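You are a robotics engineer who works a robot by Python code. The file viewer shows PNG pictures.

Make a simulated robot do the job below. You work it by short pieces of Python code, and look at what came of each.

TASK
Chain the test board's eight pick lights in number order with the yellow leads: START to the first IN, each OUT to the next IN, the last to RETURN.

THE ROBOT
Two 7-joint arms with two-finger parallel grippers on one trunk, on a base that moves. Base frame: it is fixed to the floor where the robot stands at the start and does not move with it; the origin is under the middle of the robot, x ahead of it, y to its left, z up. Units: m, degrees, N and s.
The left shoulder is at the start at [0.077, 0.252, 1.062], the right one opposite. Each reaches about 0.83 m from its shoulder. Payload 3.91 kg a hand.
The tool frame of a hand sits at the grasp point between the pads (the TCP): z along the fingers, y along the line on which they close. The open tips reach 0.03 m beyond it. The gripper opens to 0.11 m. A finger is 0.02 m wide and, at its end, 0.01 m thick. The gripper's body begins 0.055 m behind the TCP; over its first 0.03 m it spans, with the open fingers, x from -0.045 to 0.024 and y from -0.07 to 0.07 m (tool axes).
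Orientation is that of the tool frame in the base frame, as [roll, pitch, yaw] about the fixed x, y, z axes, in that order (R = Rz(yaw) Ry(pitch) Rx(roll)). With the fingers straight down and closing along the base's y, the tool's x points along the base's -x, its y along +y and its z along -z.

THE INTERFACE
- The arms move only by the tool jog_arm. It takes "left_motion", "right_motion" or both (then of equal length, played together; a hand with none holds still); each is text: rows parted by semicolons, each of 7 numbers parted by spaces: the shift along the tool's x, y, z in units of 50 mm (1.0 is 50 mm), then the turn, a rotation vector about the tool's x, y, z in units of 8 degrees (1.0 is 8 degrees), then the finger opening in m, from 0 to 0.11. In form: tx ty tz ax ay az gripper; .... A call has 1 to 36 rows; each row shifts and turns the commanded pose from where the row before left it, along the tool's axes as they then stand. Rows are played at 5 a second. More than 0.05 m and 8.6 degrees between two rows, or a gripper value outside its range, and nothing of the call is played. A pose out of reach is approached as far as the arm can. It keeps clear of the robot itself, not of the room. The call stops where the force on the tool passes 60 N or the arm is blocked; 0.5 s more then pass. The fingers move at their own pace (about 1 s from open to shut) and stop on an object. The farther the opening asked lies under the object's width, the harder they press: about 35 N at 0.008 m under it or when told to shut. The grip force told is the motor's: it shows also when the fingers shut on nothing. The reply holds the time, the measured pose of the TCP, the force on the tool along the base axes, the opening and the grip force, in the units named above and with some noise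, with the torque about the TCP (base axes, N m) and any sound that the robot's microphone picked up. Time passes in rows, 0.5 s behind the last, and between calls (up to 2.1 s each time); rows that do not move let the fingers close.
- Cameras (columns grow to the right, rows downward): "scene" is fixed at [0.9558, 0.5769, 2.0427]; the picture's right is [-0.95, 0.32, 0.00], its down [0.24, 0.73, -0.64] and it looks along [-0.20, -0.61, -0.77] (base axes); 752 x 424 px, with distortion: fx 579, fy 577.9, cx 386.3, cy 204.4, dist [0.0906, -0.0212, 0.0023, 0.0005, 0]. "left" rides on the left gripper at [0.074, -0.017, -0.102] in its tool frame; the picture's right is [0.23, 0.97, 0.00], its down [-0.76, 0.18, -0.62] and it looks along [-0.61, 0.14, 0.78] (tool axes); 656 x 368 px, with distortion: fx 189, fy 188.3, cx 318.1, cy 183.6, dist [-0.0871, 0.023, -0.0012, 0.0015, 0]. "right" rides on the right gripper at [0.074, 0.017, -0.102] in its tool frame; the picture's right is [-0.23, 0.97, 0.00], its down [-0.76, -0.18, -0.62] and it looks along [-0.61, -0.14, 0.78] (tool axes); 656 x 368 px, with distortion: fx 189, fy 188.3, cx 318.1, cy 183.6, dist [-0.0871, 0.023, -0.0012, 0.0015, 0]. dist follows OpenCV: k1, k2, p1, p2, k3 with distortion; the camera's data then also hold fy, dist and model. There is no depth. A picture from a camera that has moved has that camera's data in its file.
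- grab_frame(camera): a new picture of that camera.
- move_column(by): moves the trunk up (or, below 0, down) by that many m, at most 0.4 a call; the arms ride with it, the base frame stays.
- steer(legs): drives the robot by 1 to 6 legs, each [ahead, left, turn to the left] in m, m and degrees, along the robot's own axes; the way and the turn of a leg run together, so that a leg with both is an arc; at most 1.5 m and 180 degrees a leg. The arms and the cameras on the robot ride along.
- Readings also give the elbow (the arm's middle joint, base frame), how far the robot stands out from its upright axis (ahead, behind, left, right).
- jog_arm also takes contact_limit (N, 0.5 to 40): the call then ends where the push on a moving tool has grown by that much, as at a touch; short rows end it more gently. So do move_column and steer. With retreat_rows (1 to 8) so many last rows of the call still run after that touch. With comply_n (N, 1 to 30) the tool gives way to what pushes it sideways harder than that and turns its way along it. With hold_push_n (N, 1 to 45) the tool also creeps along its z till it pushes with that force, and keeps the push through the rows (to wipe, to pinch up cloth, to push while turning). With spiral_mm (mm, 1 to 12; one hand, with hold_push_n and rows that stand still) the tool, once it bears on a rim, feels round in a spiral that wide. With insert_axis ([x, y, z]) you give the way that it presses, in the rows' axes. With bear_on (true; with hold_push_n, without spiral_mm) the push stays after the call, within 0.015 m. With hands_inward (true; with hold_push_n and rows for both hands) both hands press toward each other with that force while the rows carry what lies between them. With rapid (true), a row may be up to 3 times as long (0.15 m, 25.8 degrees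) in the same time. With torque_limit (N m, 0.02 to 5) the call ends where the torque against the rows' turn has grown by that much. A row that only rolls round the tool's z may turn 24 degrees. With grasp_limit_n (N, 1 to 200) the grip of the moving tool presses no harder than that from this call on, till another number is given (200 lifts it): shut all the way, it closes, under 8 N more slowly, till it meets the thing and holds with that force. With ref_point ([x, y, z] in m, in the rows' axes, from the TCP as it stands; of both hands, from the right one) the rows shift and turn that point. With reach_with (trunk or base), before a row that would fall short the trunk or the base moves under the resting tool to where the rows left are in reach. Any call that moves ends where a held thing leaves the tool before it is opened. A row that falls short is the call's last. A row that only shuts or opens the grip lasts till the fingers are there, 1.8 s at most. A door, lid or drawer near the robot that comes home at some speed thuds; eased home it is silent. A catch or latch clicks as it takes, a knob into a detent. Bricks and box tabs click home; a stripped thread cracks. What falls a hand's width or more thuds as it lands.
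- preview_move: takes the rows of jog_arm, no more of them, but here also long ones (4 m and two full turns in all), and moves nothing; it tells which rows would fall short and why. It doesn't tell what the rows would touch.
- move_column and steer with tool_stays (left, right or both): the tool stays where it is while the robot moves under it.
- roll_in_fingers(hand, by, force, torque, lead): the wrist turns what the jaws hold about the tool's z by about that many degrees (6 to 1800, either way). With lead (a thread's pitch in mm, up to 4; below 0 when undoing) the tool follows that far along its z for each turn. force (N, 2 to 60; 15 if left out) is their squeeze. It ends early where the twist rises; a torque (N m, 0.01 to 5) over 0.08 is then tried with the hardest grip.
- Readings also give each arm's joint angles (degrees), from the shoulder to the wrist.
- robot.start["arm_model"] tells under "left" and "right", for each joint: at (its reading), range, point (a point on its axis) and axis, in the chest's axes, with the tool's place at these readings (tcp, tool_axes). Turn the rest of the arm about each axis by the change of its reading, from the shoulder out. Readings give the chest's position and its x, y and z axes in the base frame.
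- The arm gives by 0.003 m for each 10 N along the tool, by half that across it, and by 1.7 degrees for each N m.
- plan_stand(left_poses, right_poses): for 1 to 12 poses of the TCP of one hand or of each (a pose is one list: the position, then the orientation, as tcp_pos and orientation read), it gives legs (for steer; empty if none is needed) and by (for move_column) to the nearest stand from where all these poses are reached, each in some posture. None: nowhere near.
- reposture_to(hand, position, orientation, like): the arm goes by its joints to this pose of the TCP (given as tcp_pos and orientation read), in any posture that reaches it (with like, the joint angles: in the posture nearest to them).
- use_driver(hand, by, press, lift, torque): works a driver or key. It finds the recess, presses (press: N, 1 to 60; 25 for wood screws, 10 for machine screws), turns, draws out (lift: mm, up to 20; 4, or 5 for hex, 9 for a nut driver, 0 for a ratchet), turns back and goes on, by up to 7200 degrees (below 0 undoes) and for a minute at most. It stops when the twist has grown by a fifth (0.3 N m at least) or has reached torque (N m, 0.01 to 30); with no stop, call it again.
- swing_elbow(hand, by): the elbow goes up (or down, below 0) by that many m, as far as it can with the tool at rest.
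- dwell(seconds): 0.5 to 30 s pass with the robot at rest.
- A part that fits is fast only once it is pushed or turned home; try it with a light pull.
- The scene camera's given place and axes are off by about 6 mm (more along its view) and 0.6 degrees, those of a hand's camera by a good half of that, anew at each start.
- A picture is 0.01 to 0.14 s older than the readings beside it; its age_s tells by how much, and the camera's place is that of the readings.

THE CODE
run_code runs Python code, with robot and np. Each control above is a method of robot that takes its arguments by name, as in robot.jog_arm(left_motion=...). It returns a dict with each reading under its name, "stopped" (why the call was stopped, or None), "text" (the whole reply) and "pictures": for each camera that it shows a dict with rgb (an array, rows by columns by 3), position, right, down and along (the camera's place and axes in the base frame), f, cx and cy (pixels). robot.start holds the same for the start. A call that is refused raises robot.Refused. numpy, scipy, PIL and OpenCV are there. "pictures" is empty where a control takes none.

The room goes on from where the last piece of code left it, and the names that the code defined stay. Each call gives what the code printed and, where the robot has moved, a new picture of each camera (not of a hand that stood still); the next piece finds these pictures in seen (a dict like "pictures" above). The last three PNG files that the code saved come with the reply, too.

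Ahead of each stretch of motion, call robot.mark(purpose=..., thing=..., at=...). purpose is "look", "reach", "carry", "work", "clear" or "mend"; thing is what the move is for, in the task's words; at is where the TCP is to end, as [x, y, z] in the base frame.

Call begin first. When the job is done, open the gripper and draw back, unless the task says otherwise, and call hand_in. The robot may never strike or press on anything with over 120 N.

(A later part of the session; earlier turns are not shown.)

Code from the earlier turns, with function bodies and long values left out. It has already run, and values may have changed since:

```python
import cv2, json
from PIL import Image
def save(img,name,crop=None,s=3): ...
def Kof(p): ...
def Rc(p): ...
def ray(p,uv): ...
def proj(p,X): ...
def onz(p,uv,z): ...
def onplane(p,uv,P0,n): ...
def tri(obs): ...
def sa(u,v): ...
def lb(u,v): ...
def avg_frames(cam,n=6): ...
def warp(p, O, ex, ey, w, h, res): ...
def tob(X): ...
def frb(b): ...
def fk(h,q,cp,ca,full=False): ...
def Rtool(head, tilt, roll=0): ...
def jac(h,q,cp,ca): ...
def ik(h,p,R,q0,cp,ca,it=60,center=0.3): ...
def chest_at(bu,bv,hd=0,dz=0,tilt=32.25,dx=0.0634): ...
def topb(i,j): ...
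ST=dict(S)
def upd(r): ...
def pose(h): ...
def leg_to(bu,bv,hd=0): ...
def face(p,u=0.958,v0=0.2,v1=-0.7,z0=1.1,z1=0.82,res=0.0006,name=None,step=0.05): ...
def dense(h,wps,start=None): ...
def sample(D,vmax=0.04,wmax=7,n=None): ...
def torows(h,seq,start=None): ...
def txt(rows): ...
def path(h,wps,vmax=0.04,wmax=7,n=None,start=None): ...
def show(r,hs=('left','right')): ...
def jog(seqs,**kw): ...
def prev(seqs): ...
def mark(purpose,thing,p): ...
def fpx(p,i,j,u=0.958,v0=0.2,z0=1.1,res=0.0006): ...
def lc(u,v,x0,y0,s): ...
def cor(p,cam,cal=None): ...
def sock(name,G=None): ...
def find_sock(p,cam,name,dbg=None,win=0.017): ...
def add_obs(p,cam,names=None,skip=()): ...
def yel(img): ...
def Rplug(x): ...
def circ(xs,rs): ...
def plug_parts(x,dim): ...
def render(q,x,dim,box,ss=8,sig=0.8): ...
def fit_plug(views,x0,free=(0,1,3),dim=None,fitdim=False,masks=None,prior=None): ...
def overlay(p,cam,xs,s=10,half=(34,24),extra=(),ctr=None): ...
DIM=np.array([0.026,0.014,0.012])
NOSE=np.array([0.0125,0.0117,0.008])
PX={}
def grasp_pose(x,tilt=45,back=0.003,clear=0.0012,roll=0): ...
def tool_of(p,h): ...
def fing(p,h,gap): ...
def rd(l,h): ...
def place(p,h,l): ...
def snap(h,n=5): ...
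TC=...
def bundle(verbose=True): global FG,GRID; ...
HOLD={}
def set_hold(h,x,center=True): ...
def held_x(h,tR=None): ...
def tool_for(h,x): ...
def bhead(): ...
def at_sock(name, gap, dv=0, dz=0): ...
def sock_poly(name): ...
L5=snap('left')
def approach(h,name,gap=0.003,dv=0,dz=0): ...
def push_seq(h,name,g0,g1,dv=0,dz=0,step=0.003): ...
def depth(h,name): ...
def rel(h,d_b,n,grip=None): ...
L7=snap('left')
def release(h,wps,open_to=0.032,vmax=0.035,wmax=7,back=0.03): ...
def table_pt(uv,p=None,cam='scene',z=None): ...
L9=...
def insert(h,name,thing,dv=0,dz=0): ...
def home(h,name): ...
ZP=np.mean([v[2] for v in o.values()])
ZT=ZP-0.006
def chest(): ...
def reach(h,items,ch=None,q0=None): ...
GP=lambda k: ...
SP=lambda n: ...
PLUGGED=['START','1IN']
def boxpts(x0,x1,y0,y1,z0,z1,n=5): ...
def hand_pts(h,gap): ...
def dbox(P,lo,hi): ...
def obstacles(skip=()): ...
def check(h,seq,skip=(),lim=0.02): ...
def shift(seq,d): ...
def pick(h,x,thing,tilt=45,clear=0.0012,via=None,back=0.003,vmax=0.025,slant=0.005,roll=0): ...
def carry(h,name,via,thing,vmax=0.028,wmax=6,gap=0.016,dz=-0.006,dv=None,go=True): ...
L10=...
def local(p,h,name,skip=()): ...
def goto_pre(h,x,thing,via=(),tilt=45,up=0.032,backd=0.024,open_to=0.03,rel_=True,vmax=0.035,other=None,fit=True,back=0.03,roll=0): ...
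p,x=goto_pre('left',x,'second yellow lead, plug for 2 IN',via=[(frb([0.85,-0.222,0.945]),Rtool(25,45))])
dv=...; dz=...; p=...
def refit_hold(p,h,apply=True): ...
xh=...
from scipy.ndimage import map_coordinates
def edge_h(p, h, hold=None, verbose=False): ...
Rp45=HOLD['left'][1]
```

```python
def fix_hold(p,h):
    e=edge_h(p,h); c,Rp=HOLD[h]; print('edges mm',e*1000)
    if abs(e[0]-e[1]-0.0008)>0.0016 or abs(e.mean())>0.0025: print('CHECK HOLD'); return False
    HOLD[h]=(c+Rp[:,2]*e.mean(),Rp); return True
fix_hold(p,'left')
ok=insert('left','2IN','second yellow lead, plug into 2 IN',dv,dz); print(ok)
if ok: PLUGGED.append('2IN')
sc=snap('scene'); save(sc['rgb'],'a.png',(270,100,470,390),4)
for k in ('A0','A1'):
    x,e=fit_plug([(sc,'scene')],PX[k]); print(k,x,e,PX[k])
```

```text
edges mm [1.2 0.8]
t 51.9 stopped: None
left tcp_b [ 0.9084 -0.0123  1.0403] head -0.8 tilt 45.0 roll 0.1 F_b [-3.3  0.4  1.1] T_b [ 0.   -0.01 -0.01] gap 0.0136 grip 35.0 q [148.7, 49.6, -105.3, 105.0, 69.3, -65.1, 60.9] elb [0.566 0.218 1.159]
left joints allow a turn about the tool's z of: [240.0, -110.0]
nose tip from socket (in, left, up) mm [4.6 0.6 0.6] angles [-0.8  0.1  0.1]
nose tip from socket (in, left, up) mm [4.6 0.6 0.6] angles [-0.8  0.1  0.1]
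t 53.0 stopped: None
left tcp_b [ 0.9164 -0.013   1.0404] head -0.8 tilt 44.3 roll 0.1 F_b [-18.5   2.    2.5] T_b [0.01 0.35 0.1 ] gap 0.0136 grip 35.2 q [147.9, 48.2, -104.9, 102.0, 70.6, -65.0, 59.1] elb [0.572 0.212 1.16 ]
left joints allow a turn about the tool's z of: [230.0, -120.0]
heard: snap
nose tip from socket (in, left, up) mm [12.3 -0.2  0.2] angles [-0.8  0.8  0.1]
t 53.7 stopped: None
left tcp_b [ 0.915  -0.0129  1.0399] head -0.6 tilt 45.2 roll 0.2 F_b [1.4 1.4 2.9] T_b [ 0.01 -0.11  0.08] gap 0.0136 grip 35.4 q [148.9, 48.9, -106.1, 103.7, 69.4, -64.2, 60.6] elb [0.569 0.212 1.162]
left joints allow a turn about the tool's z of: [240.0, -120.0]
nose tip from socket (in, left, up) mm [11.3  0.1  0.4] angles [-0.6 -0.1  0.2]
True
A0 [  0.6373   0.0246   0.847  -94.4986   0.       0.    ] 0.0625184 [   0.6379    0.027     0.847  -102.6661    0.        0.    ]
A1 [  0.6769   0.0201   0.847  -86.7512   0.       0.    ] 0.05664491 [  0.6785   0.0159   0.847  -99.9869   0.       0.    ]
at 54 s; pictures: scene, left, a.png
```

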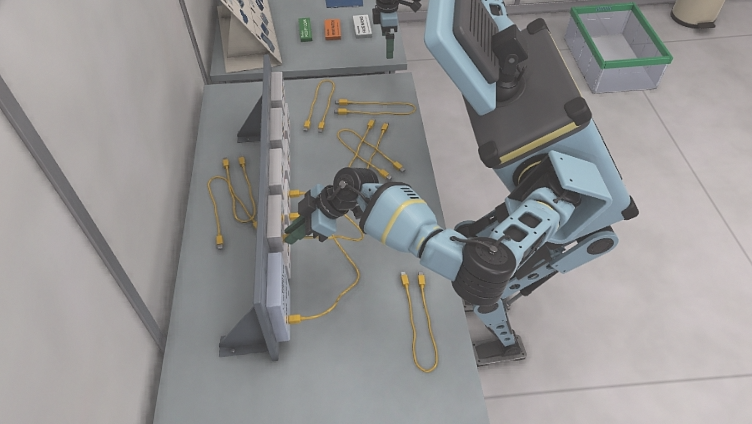

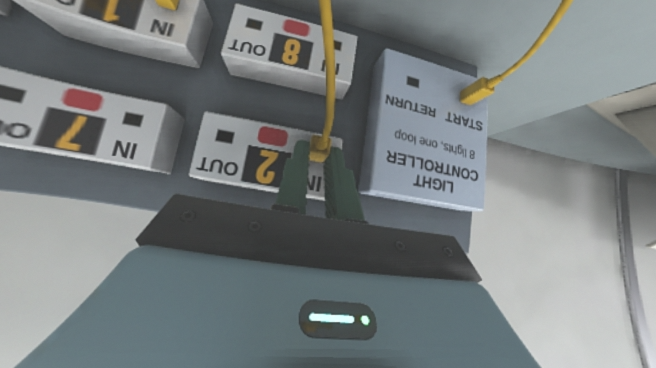

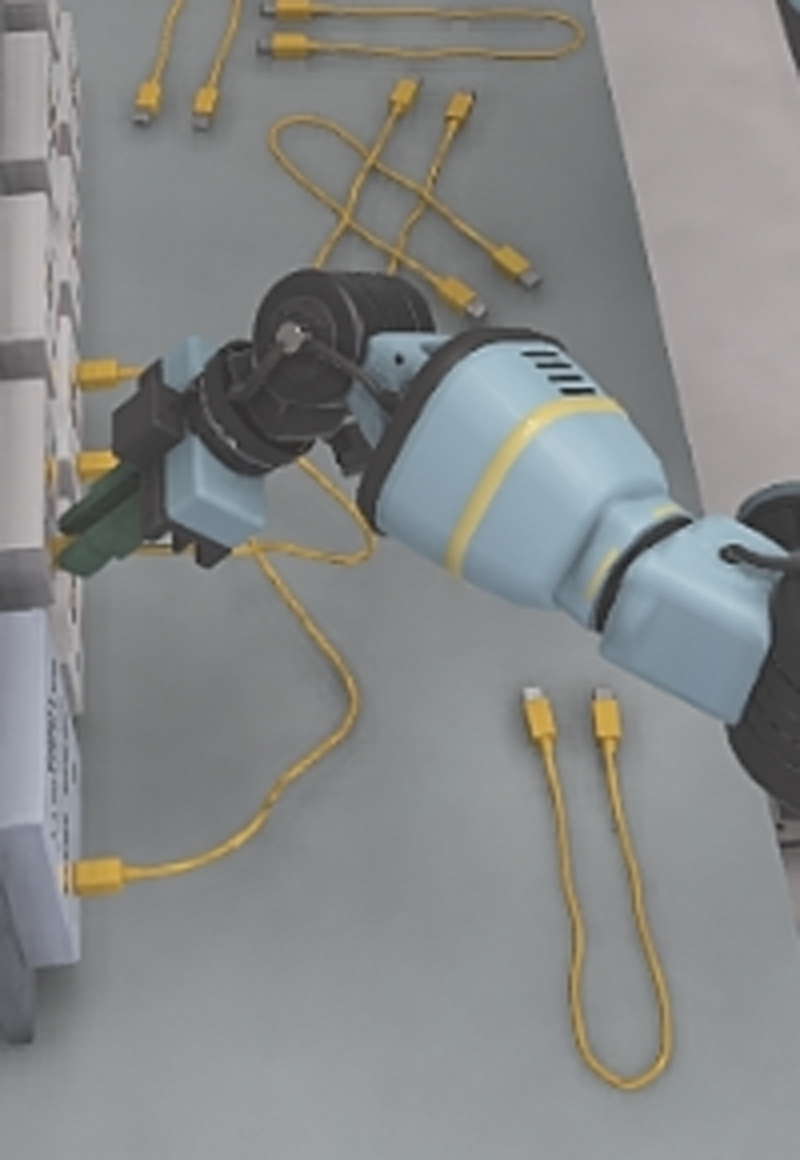

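```python
for k in ('A0','A1'):
    PX[k],e=fit_plug([(sc,'scene')],PX[k])
def home(h,name):
    d=depth(h,name); F=-tob(ST[h+'_contact_force'])[0]
    need=0.0142+0.0062-d[0]-max(F,0)*0.0004
    a=np.radians(bhead()); f=np.array([np.cos(a),np.sin(a),0])
    r=jog({h:rel(h,f*need,max(2,int(np.ceil(need/0.004))))},contact_limit=26); d=depth(h,name)
    if 'snap' not in r['text']: print('NO SNAP'); return False
    F=-tob(ST[h+'_contact_force'])[0]
    r=jog({h:rel(h,-f*(0.003+max(F,0)*0.0004),2)}); d2=depth(h,name)
    return d2[0]>d[0]-0.0028 and tob(ST[h+'_contact_force'])[0]>1.5
p,x=goto_pre('left',PX['A1'],'third yellow lead, plug for 2 OUT',via=[(frb([0.76,0.03,1.02]),Rtool(-45,45))])
```

```text
close: {('finger', 'mods'): (0.0123, 0), ('finger', '2IN'): (0.0072, 0), ('finger', 'table'): (0.0012, 15)}
17 rows: every row is in reach
t 57.6 stopped: None
left tcp_b [0.6744 0.0626 0.9013] head -87.0 tilt 45.4 roll -0.1 F_b [-0.3  0.1 -0.5] T_b [-0.02 -0.05  0.01] gap 0.0297 grip 0.1 q [127.4, 89.5, -101.0, 117.7, 129.8, -64.6, -70.5] elb [0.384 0.312 1.063]
left joints allow a turn about the tool's z of: [100.0, -240.0]
fit [  0.6776   0.0212   0.847  -85.8852   0.       0.    ] 0.109 roll 2.6 0.105
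at 58 s; pictures: scene, left, a.png
```

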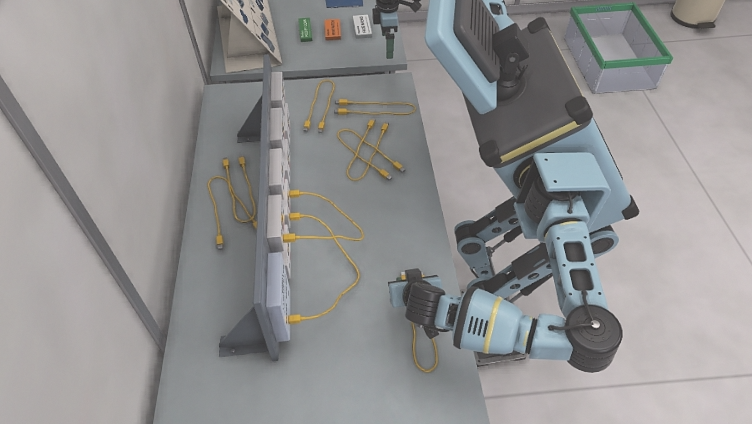

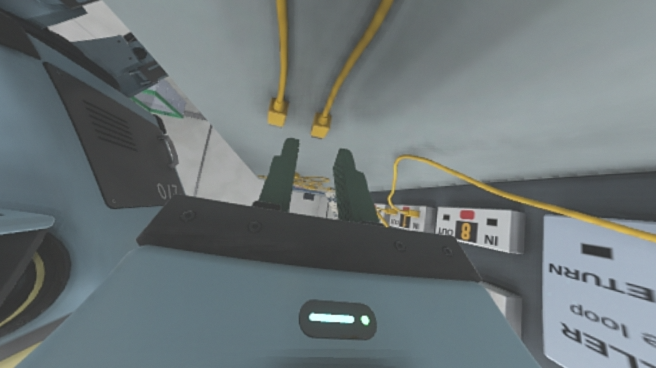

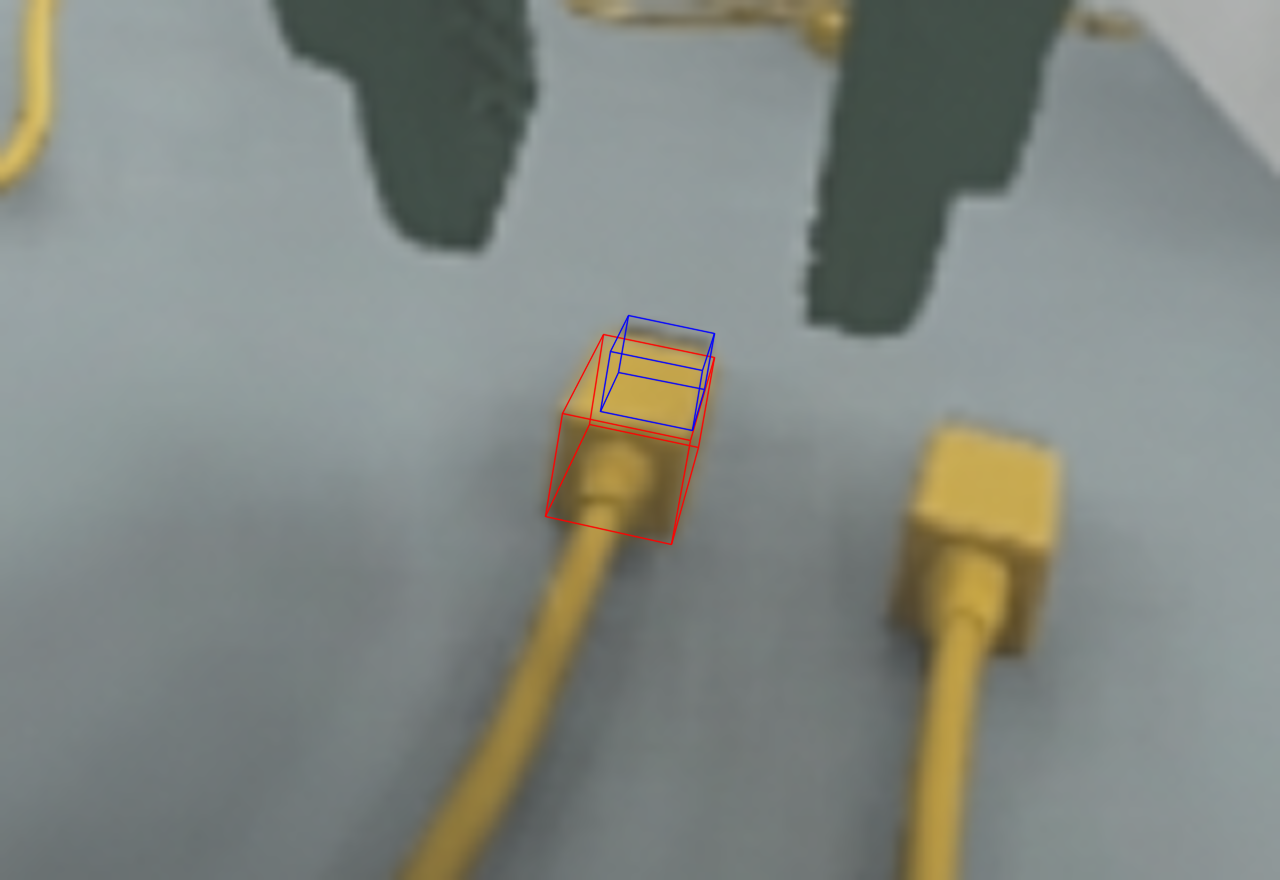

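```python
if pick('left',x,'third yellow lead, plug for 2 OUT',slant=0.008):
    p=carry('left','2OUT',[[0.682,-0.005,0.885,-80],[0.73,-0.07,0.965,-45],[0.83,-0.093,1.003,-10]],'third yellow lead, plug to 2 OUT')
    if p: dv,dz=local(p,'left','2OUT'); print(edge_h(p,'left')*1000)
```

```text
t 59.3 stopped: None
left tcp_b [0.6748 0.0374 0.8703] head -86.1 tilt 44.9 roll -0.0 F_b [0.  0.3 0.6] T_b [ 0.    0.   -0.01] gap 0.0139 grip 34.6 q [123.7, 87.0, -102.8, 120.1, 126.2, -57.0, -68.5] elb [0.401 0.309 1.059]
left joints allow a turn about the tool's z of: [100.0, -240.0]
hold [0.0049 0.     0.028 ] axis angle 45.10000000000001
close: {('finger', 'table'): (0.0137, 0)}
17 rows: every row is in reach
t 63.1 stopped: None
left tcp_b [ 0.8885 -0.0908  1.0315] head -0.1 tilt 44.9 roll -0.0 F_b [-0.5  0.1 -0.5] T_b [0.01 0.01 0.  ] gap 0.0139 grip 34.8 q [140.1, 41.6, -95.2, 108.8, 62.9, -75.3, 71.6] elb [0.608 0.184 1.146]
left joints allow a turn about the tool's z of: [250.0, -140.0]
held [ 0.9047 -0.0908  1.0082 -0.1     0.     -0.    ]
[('RETURN', [-0.9, -0.1]), ('3IN', [0.9, -0.7]), ('6IN', [1.4, 0.1]), ('7IN', [0.1, -0.5]), ('7OUT', [0.5, -0.6]), ('8IN', [-0.4, -0.1]), ('8OUT', [-0.2, -0.1])] -> [-0.2  -0.55]
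[ 0.  -0.6]
at 63 s; pictures: scene, left, a.png
```

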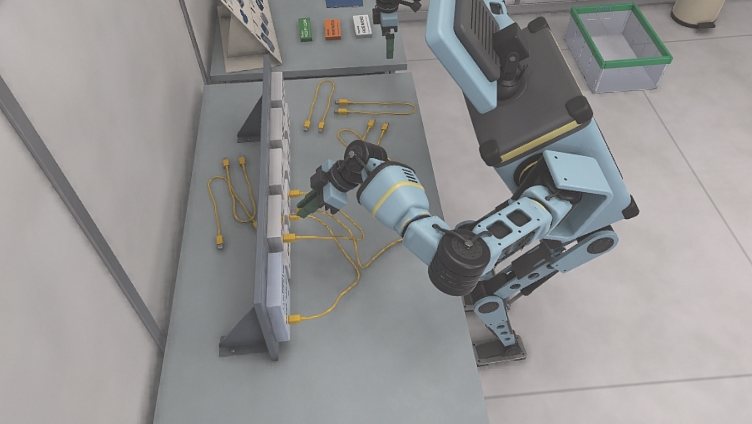

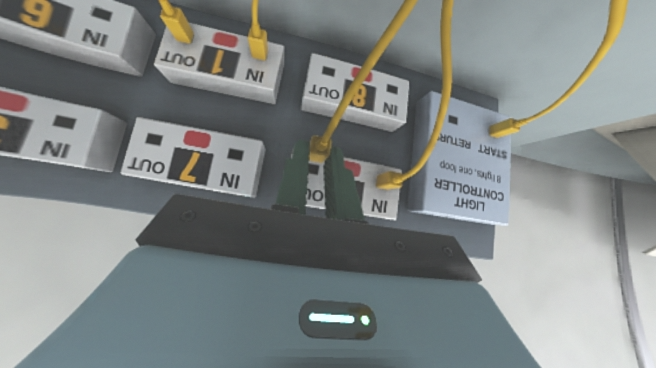

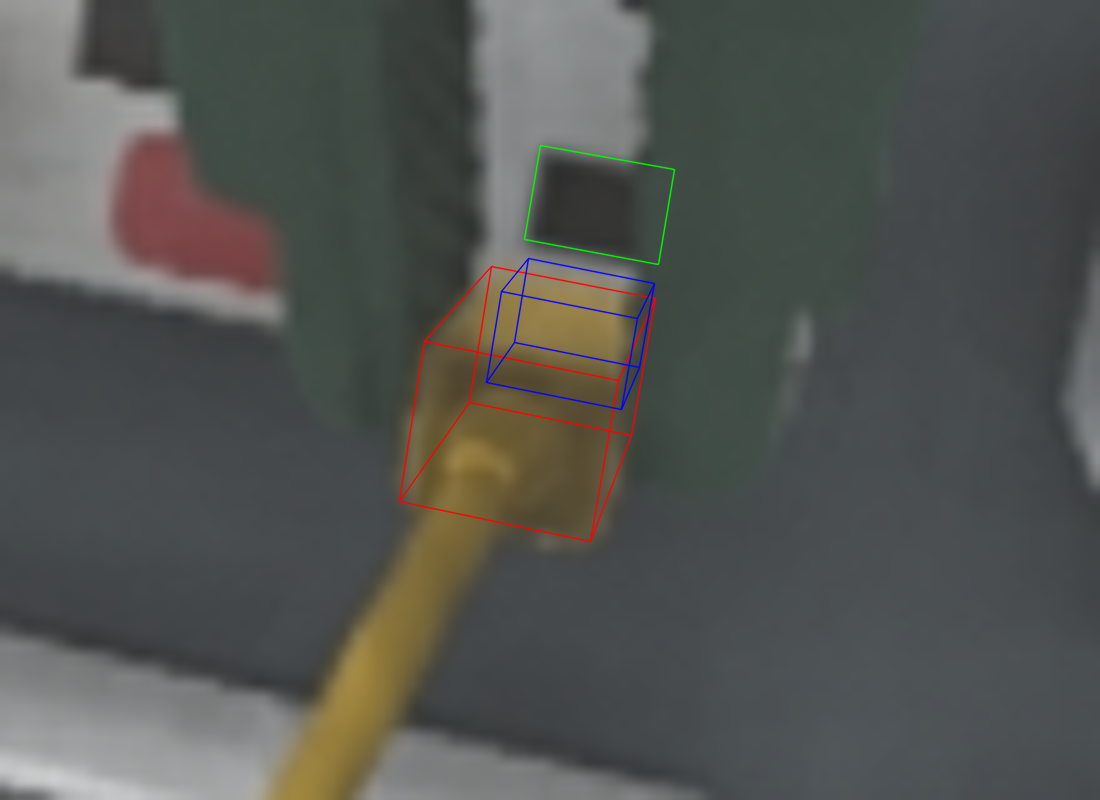

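```python
if fix_hold(p,'left'):
    ok=insert('left','2OUT','third yellow lead, plug into 2 OUT',dv,dz); print(ok)
    if ok: PLUGGED.append('2OUT')
sc=snap('scene'); save(sc['rgb'],'a.png',(270,130,470,330),6)
print(table_pt((402,240)),table_pt((380,253)),table_pt((363,266)))
```

```text
edges mm [ 0.  -0.6]
t 64.7 stopped: None
left tcp_b [ 0.9056 -0.0886  1.0405] head -0.6 tilt 44.7 roll -0.0 F_b [-2.9  0.4 -1.7] T_b [0.03 0.09 0.05] gap 0.0138 grip 35.2 q [141.1, 40.1, -95.8, 104.0, 64.9, -73.4, 67.9] elb [0.612 0.173 1.15 ]
left joints allow a turn about the tool's z of: [250.0, -110.0]
nose tip from socket (in, left, up) mm [2.8 0.2 1.2] angles [-0.6  0.2 -0. ]
nose tip from socket (in, left, up) mm [2.8 0.2 1.2] angles [-0.6  0.2 -0. ]
t 66.0 stopped: None
left tcp_b [ 0.917  -0.0885  1.0398] head -0.6 tilt 44.0 roll 0.1 F_b [-16.6   2.5  -1.6] T_b [0.06 0.37 0.11] gap 0.0138 grip 34.6 q [140.5, 38.7, -95.5, 100.6, 65.8, -73.0, 65.9] elb [0.615 0.166 1.149]
left joints allow a turn about the tool's z of: [240.0, -110.0]
heard: snap
nose tip from socket (in, left, up) mm [13.9  0.3 -0.1] angles [-0.6  0.9  0.1]
t 66.7 stopped: None
left tcp_b [ 0.9156 -0.0877  1.0402] head -0.5 tilt 45.2 roll -0.0 F_b [4.6 1.4 0.2] T_b [ 0.03 -0.11  0.1 ] gap 0.0138 grip 34.5 q [140.4, 39.5, -95.4, 102.2, 64.3, -72.9, 67.1] elb [0.615 0.171 1.147]
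left joints allow a turn about the tool's z of: [240.0, -110.0]
nose tip from socket (in, left, up) mm [13.   1.2  1.2] angles [-0.5 -0.3 -0. ]
True
[ 0.6668 -0.1003  0.847 ] [ 0.7271 -0.0666  0.847 ] [ 0.773  -0.0326  0.847 ]
at 67 s; pictures: scene, left, a.png
```

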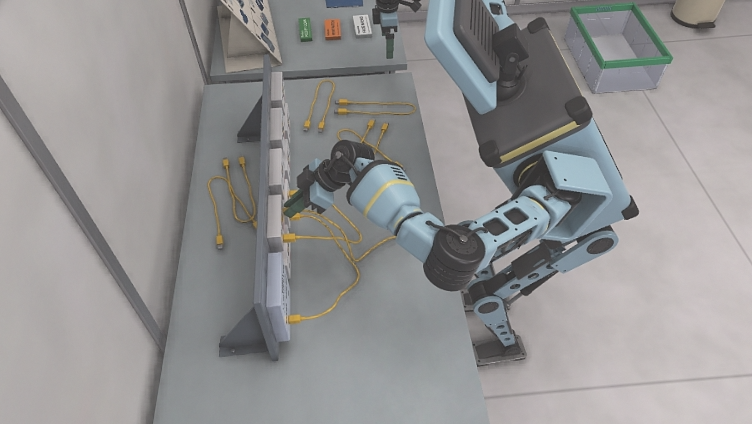

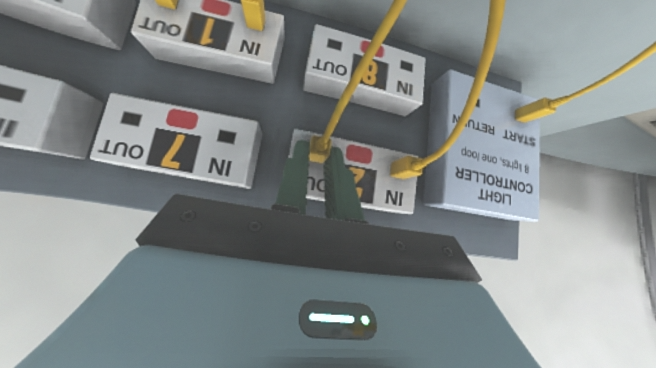

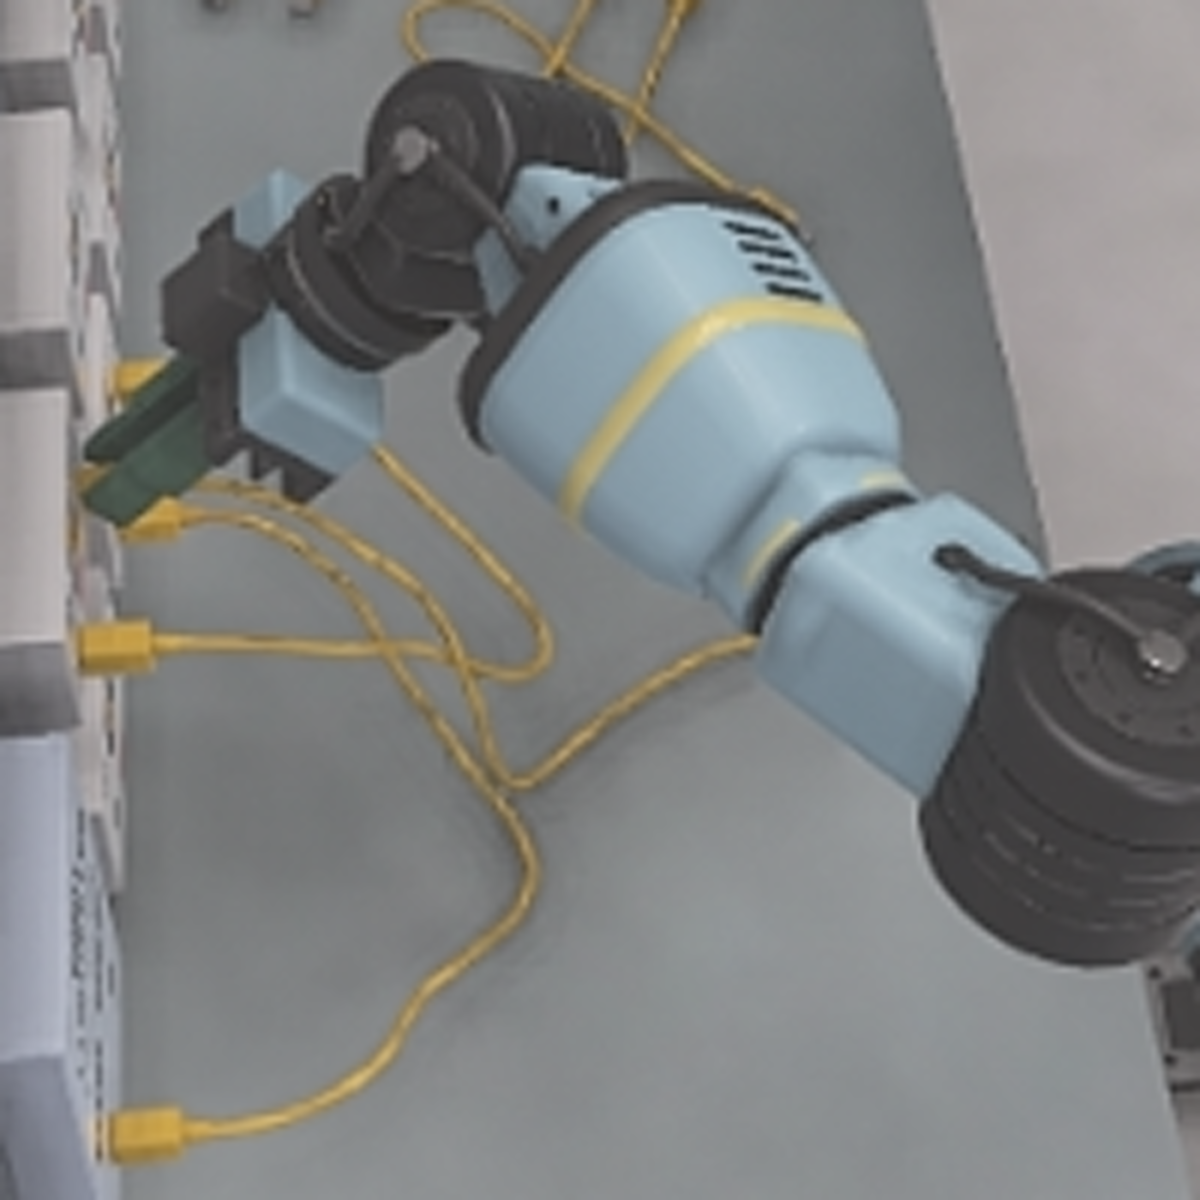

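```python
def reach1(h,p,R,ch=None,q0=None):
    cp,ca=chest() if ch is None else ch
    q,e,mg,pts=ik(h,p,R,ST[h+'_joint angles'] if q0 is None else q0,cp,ca); return q,e,mg,pts
for hd in (-130,-150,-170):
    for tl in (45,35,25,15):
        g,R,f=grasp_pose(np.r_[0.60,-0.165,ZP,hd,0,0],tl)
        q,e,mg,pts=reach1('left',g,R,q0=[127,89,-101,117,129,-64,-100]); print(hd,tl,round(e,4),round(mg),q.round(),tob(pts[3]).round(2))
for tl in (35,25,15):
    R=Rtool(0,tl); g=frb(sock('3IN')-[0.045,0,0.005])-0.01*R[:,0]-0.03*R[:,2]
    q,e,mg,pts=reach1('left',g,R); print('3IN',tl,round(e,4),round(mg),q.round(),tob(pts[3]).round(2))
```

```text
-130 45 0.0 20 [ 94.  51. -69. 124. 115. -77. -63.] [0.56 0.22 0.97]
-130 35 0.0 16 [103.  50. -75. 128. 108. -77. -55.] [0.58 0.22 0.99]
-130 25 0.0 12 [110.  47. -81. 132. 102. -78. -46.] [0.6  0.2  1.02]
-130 15 0.0 9 [117.  42. -86. 135.  97. -81. -37.] [0.62 0.18 1.04]
-150 45 0.0 28 [102.  43. -77. 116. 121. -87. -79.] [0.6  0.19 0.98]
-150 35 0.0 22 [108.  43. -81. 122. 115. -84. -73.] [0.61 0.19 1.01]
-150 25 0.0 17 [114.  42. -84. 127. 108. -83. -66.] [0.62 0.18 1.03]
-150 15 0.0 12 [119.  39. -88. 132. 101. -84. -58.] [0.63 0.17 1.05]
-170 45 0.0 20 [110.  35. -86. 109. 125. -95. -94.] [0.64 0.15 1.01]
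-170 35 0.0 24 [114.  36. -87. 116. 118. -91. -90.] [0.64 0.15 1.03]
-170 25 0.0 21 [118.  36. -89. 123. 111. -88. -84.] [0.64 0.15 1.04]
-170 15 0.0 15 [121.  36. -91. 129. 103. -86. -77.] [0.64 0.15 1.06]
3IN 35 0.0 26 [135.   4. -85.  77.  68. -89.  73.] [ 0.68 -0.03  1.14]
3IN 25 0.0 23 [137.   0. -85.  66.  79. -90.  65.] [ 0.67 -0.05  1.15]
3IN 15 0.0 18 [137.  -5. -85.  52.  87. -94.  56.] [ 0.67 -0.08  1.15]
at 67 s; pictures: none, as the robot has not moved
```

```python
seq=release('left',[(frb([0.78,-0.10,1.06]),Rtool(-45,45)),(frb([0.665,-0.115,0.965]),Rtool(-120,45))],open_to=0.03)
check('left',seq[1:]); pv=prev({'left':seq})
if 'every row is in reach' in pv['text']:
    mark('reach','third yellow lead, plug for 3 IN',frb([0.615,-0.155,0.87]))
    r=jog({'left':seq}); p=snap('left'); save(p['rgb'][::-1,::-1],'a.png',None,2.2)
```

```text
close: {('finger', 'mods'): (0.0126, 0), ('finger', '2OUT'): (0.0068, 0)}
20 rows: every row is in reach
t 71.7 stopped: None
left tcp_b [ 0.6632 -0.1157  0.9651] head -119.9 tilt 45.2 roll -0.2 F_b [0.6 0.1 0.5] T_b [-0.02  0.03 -0.02] gap 0.0297 grip 0.0 q [121.1, 58.2, -81.8, 117.9, 132.6, -74.5, -63.3] elb [0.55 0.25 1.06]
left joints allow a turn about the tool's z of: [120.0, -260.0]
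at 72 s; pictures: scene, left, a.png
```

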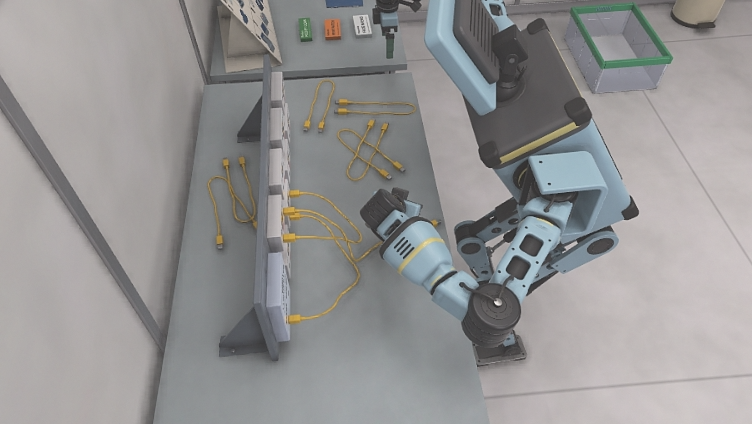

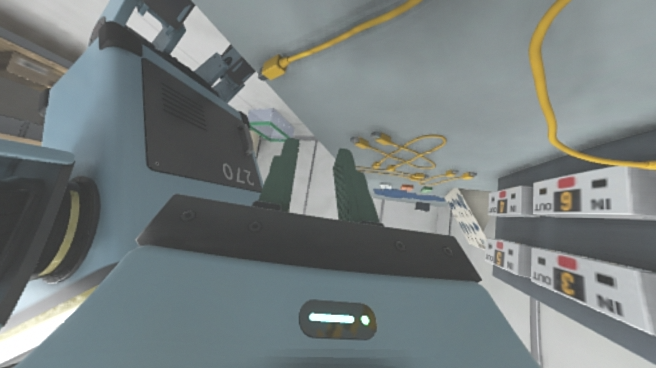

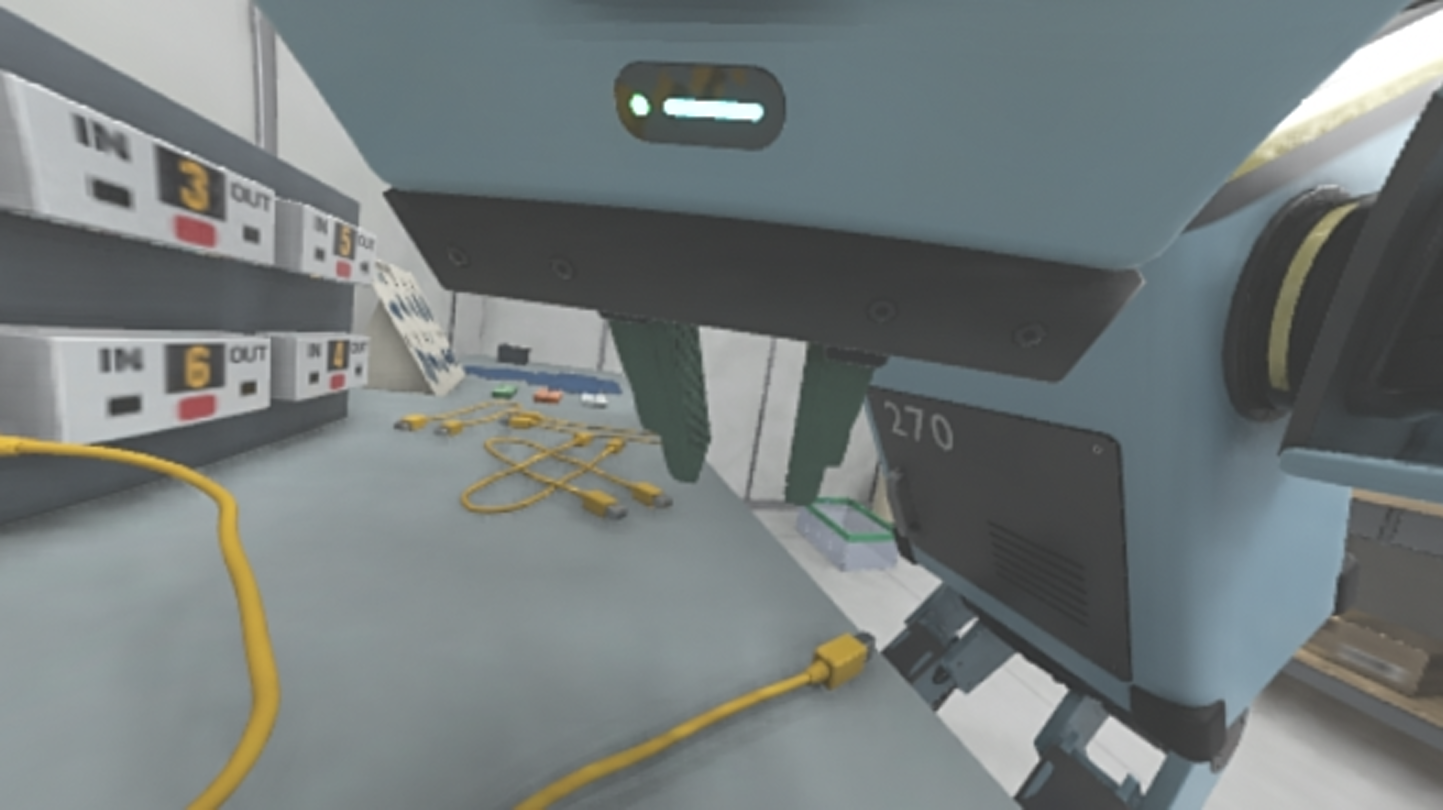

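```python
sc=snap('scene')
x0=np.r_[table_pt((274,68),p,'left'),-165,0,0]; print(x0)
x,e=fit_plug([(p,'left')],x0); print(x,e)
x2,e=fit_plug([(p,'left')],x,(0,1,3,5)); print(x2,e)
x3,e=fit_plug([(p,'left')],x2,(0,1,2,3,4,5)); print(x3,e)
x4,e=fit_plug([(p,'left')],x+[0,0,0.001,0,0,90],(0,1,3)); print(x4,e)
Image.fromarray(np.hstack([overlay(p,'left',[x],s=12,half=(28,24)),overlay(sc,'scene',[x],s=12,half=(24,24))])).save('a.png')
print(table_pt((245,68),p,'left',ZT),table_pt((300,113),p,'left',ZT))
```

```text
[   0.5821   -0.1435    0.847  -165.        0.        0.    ]
[   0.5819   -0.1434    0.847  -161.4139    0.        0.    ] 0.10232404
[   0.5818   -0.1434    0.847  -161.7684    0.        6.778 ] 0.10002348
[   0.5768   -0.1488    0.8418 -160.5414    1.6708    2.8178] 0.08863637
[   0.5831   -0.1421    0.848  -162.1928    0.       90.    ] 0.0982477
[ 0.5404 -0.1425  0.841 ] [ 0.5605 -0.2501  0.841 ]
at 72 s; pictures: a.png
```

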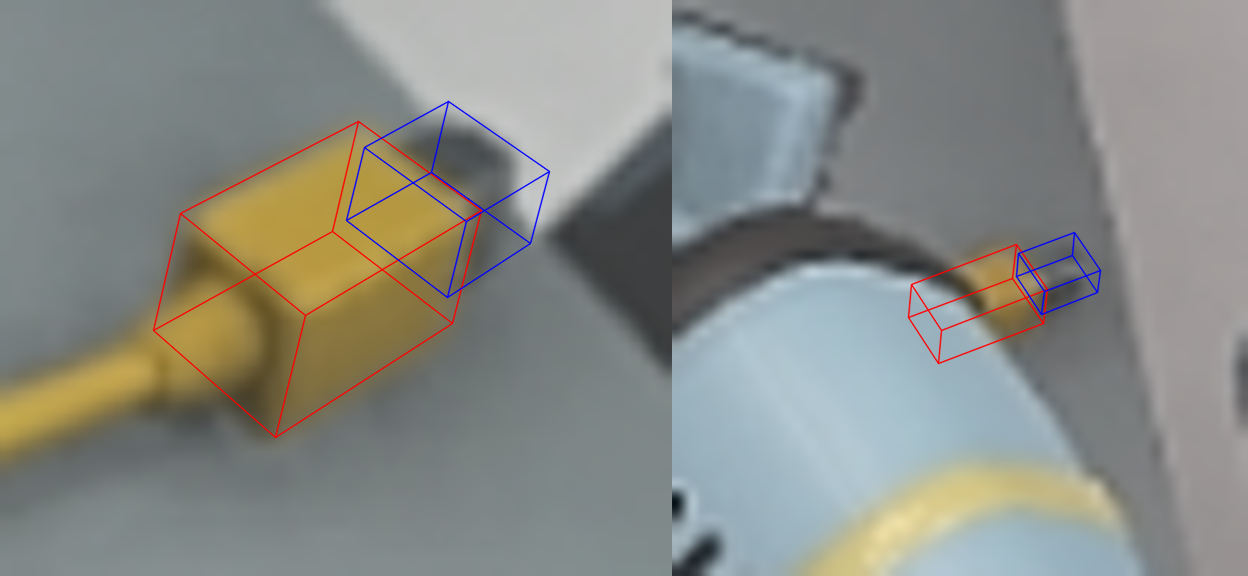

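```python
im0=overlay(p,'left',[x4],s=12,half=(28,24))
p,x=goto_pre('left',np.r_[0.5828,-0.1425,ZP,-162,0,0],'third yellow lead, plug for 3 IN',rel_=False,fit=True)
if p:
    xs,e=fit_plug([(p,'left')],x+[0,0,0.001,0,0,90]); print(xs,e)
    Image.fromarray(np.hstack([im0,overlay(p,'left',[x],s=12,half=(18,24)),overlay(p,'left',[xs],s=12,half=(18,24))])).save('a.png')
```

```text
close: {('finger', 'table'): (0.0012, 7)}
9 rows: every row is in reach
t 73.9 stopped: None
left tcp_b [ 0.621  -0.1278  0.9041] head -162.1 tilt 45.2 roll -0.3 F_b [0.5 0.3 0. ] T_b [-0.03 -0.02  0.03] gap 0.0297 grip 0.1 q [114.1, 43.0, -85.3, 112.3, 129.5, -93.4, -90.9] elb [0.613 0.188 1.03 ]
left joints allow a turn about the tool's z of: [90.0, -300.0]
fit [   0.5784   -0.1424    0.847  -163.2961    0.        0.    ] 0.156 roll 8.3 0.154
[   0.5817   -0.141     0.848  -164.224     0.       90.    ] 0.14486162
at 74 s; pictures: scene, left, a.png
```

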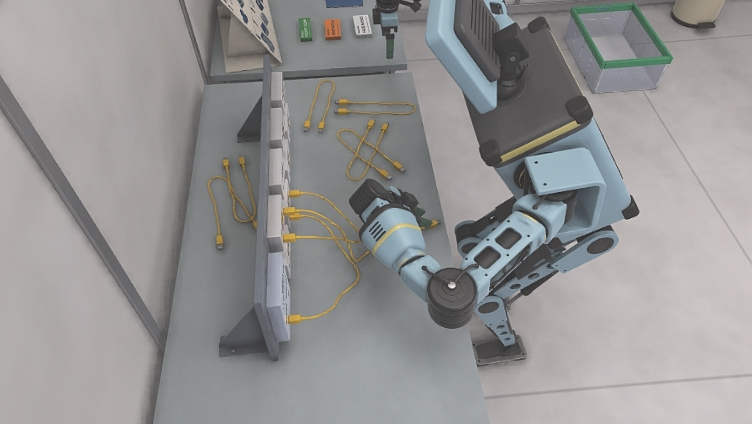

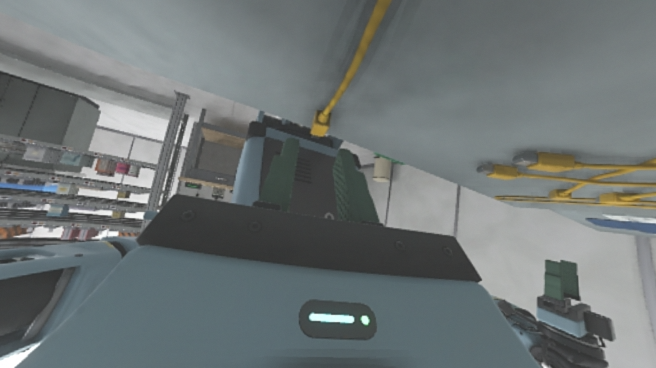

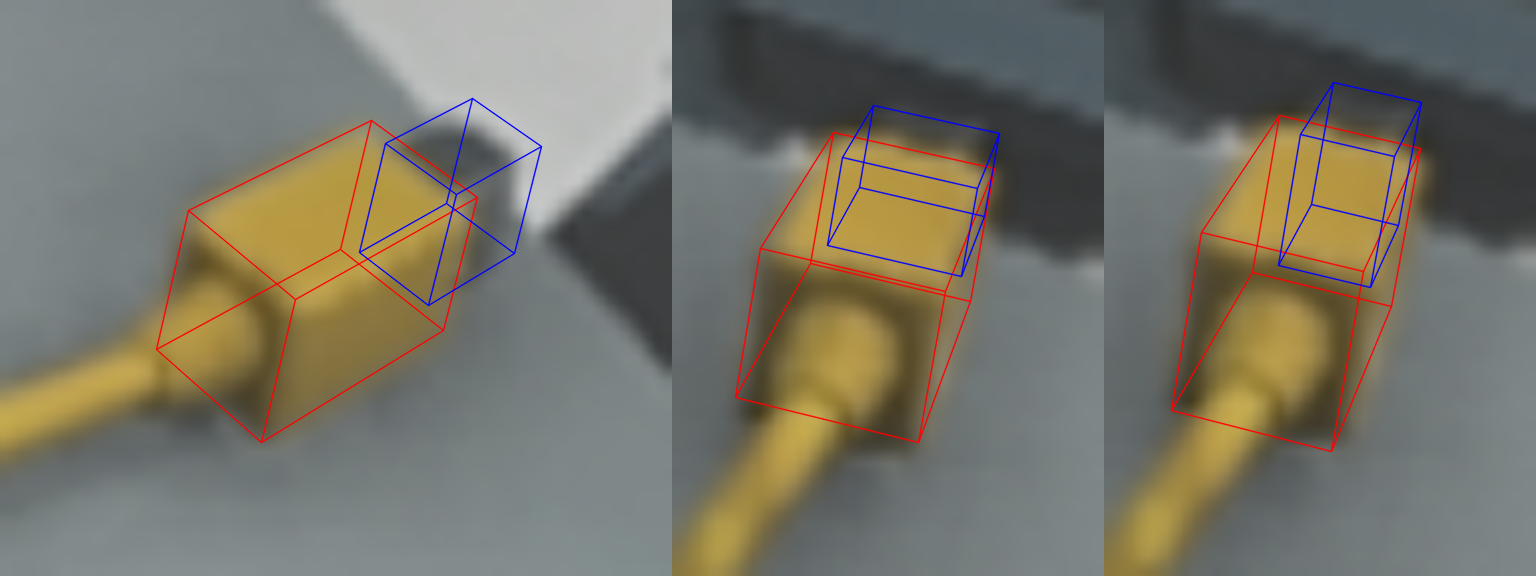

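```python
xg=np.r_[0.5815,-0.1415,0.848,-163,0,0]
ok=pick('left',xg,'third yellow lead, plug for 3 IN',slant=0.008); print(ok)
p=snap('left'); set_hold('left',xg)
Image.fromarray(overlay(p,'left',[held_x('left')+[0,0,0,0,0,90]],s=14,half=(30,25))).save('a.png')
```

```text
t 76.1 stopped: None
left tcp_b [ 0.5981 -0.1387  0.8695] head -163.3 tilt 44.7 roll -0.1 F_b [1.6 0.1 0.9] T_b [-0.02 -0.    0.01] gap 0.0128 grip 34.7 q [110.1, 42.6, -86.9, 116.1, 124.6, -89.6, -90.3] elb [0.609 0.186 1.012]
left joints allow a turn about the tool's z of: [90.0, -300.0]
hold [0.0032 0.     0.027 ] axis angle 45.300291749002454
True
hold [0.0032 0.     0.027 ] axis angle 45.300291749002454
at 76 s; pictures: scene, left, a.png
```

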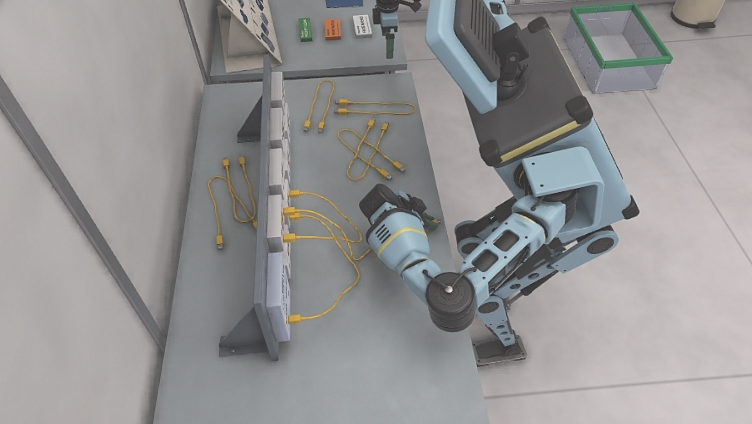

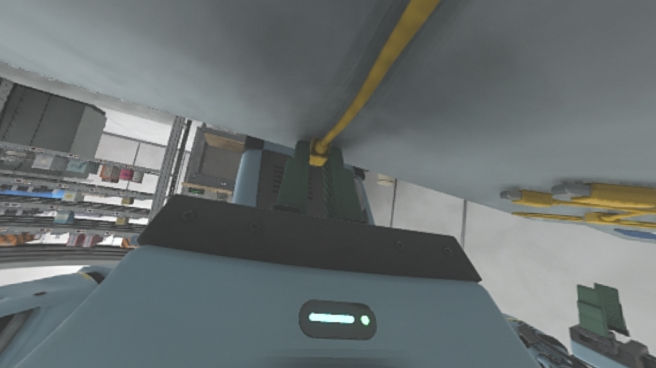

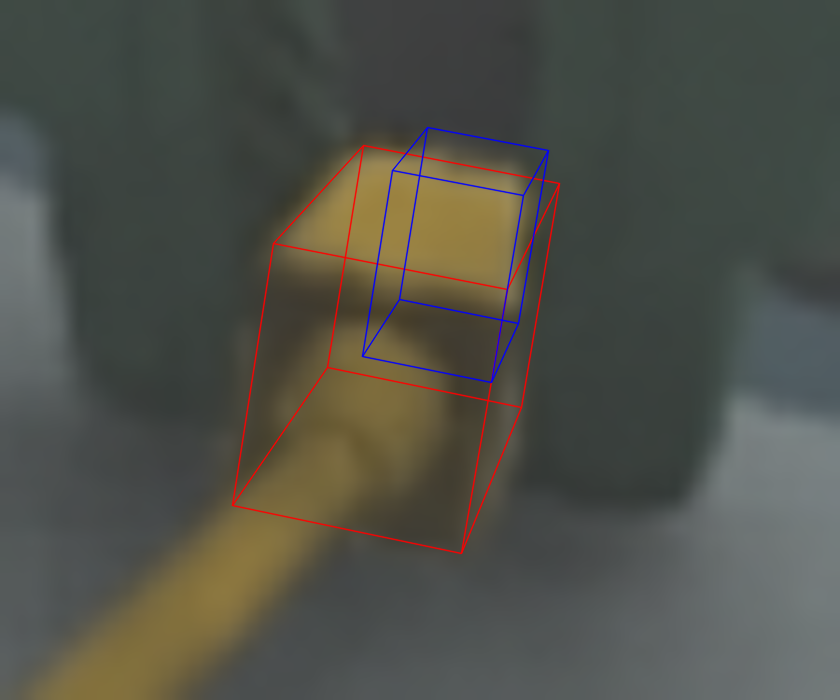

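```python
ROLL=[0.0]
def at_sock(name,gap,dv=0,dz=0):
    s=sock(name); a=np.radians(bhead()); f=np.array([np.cos(a),np.sin(a),0])
    return np.r_[s-f*(DIM[0]/2+NOSE[0]+gap)+[0,dv,dz],bhead(),0,ROLL[0]]
def carry(h,name,via,thing,vmax=0.028,wmax=6,gap=0.016,go=True,off=None):
    a=np.radians(ROLL[0]); y,z=(-0.003 if h=='left' else 0.003),-0.006
    dv,dz=(y*np.cos(a)-z*np.sin(a),y*np.sin(a)+z*np.cos(a)) if off is None else off
    tp,Rp_=tool_for(h,at_sock(name,gap,dv,dz))
    seq=path(h,[tool_for(h,np.r_[w,0,0][:6]) for w in via]+[(tp,Rp_)],vmax=vmax,wmax=wmax)
    check(h,seq); pv=prev({h:seq})
    if 'every row is in reach' not in pv['text'] or not go: return None
    mark('carry',thing,tp); r=jog({h:seq})
    p=snap(h)
    Image.fromarray(overlay(p,h,[held_x(h)-[0,0,0,0,0,ROLL[0]]],s=10,half=(55,40),extra=[sock_poly(name)])).save('a.png')
    print('held',held_x(h)); return p
def follow(h,seq,every=3):
    cp,ca=chest(); q=ST[h+'_joint angles']
    for i,(p_,R_,g_) in enumerate(seq):
        q,e,mg,pts=ik(h,p_,R_,q,cp,ca,it=12,center=0.1)
        if i%every==0 or i==len(seq)-1: print(i,round(e,4),q.round(),'elb',tob(pts[3]).round(2),'wr',tob(pts[5]).round(2))
ROLL[0]=-90
via=[[0.60,-0.155,0.885,-152,0,-3],[0.68,-0.255,0.96,-92,0,-35],[0.81,-0.315,1.01,-28,0,-76]]
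seq=path('left',[tool_for('left',np.array(w,float)) for w in via]+[tool_for('left',at_sock('3IN',0.016))],vmax=0.028,wmax=6)
follow('left',seq)
carry('left','3IN',via,'',go=False)
```

```text
0 0.0 [111.  43. -86. 116. 126. -89. -87.] elb [0.61 0.19 1.02] wr [ 0.73 -0.1   1.02]
3 0.0 [113.  43. -81. 113. 131. -87. -71.] elb [0.61 0.19 1.03] wr [ 0.75 -0.09  1.05]
6 0.0 [112.  40. -78. 109. 134. -83. -54.] elb [0.62 0.18 1.03] wr [ 0.76 -0.09  1.06]
9 0.0 [111.  38. -74. 107. 133. -78. -35.] elb [0.63 0.17 1.02] wr [ 0.77 -0.1   1.08]
12 0.0 [110.  36. -71. 106. 129. -73. -16.] elb [0.63 0.16 1.02] wr [ 0.77 -0.11  1.09]
15 0.0 [105.  36. -66. 106. 126. -65.  -2.] elb [0.63 0.16 0.99] wr [ 0.78 -0.1   1.08]
18 0.0 [100.  36. -61. 107. 121. -55.  12.] elb [0.62 0.16 0.97] wr [ 0.77 -0.09  1.07]
21 0.0 [ 98.  36. -60. 110. 112. -43.  31.] elb [0.61 0.16 0.96] wr [ 0.76 -0.1   1.06]
24 0.0 [ 99.  37. -64. 111.  96. -30.  57.] elb [0.62 0.16 0.97] wr [ 0.75 -0.1   1.05]
27 0.0 [ 95.  34. -62. 112.  59. -25.  97.] elb [0.62 0.15 0.95] wr [ 0.74 -0.12  1.04]
30 0.0 [ 81.  21. -47. 108.  30. -35. 111.] elb [0.6  0.08 0.87] wr [ 0.75 -0.15  1.02]
31 0.0 [ 79.  18. -45. 108.  27. -36. 111.] elb [0.6  0.07 0.86] wr [ 0.75 -0.15  1.02]
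close: {('finger', 'table'): (0.0117, 0)}
32 rows: every row is in reach
at 76 s; pictures: scene
```

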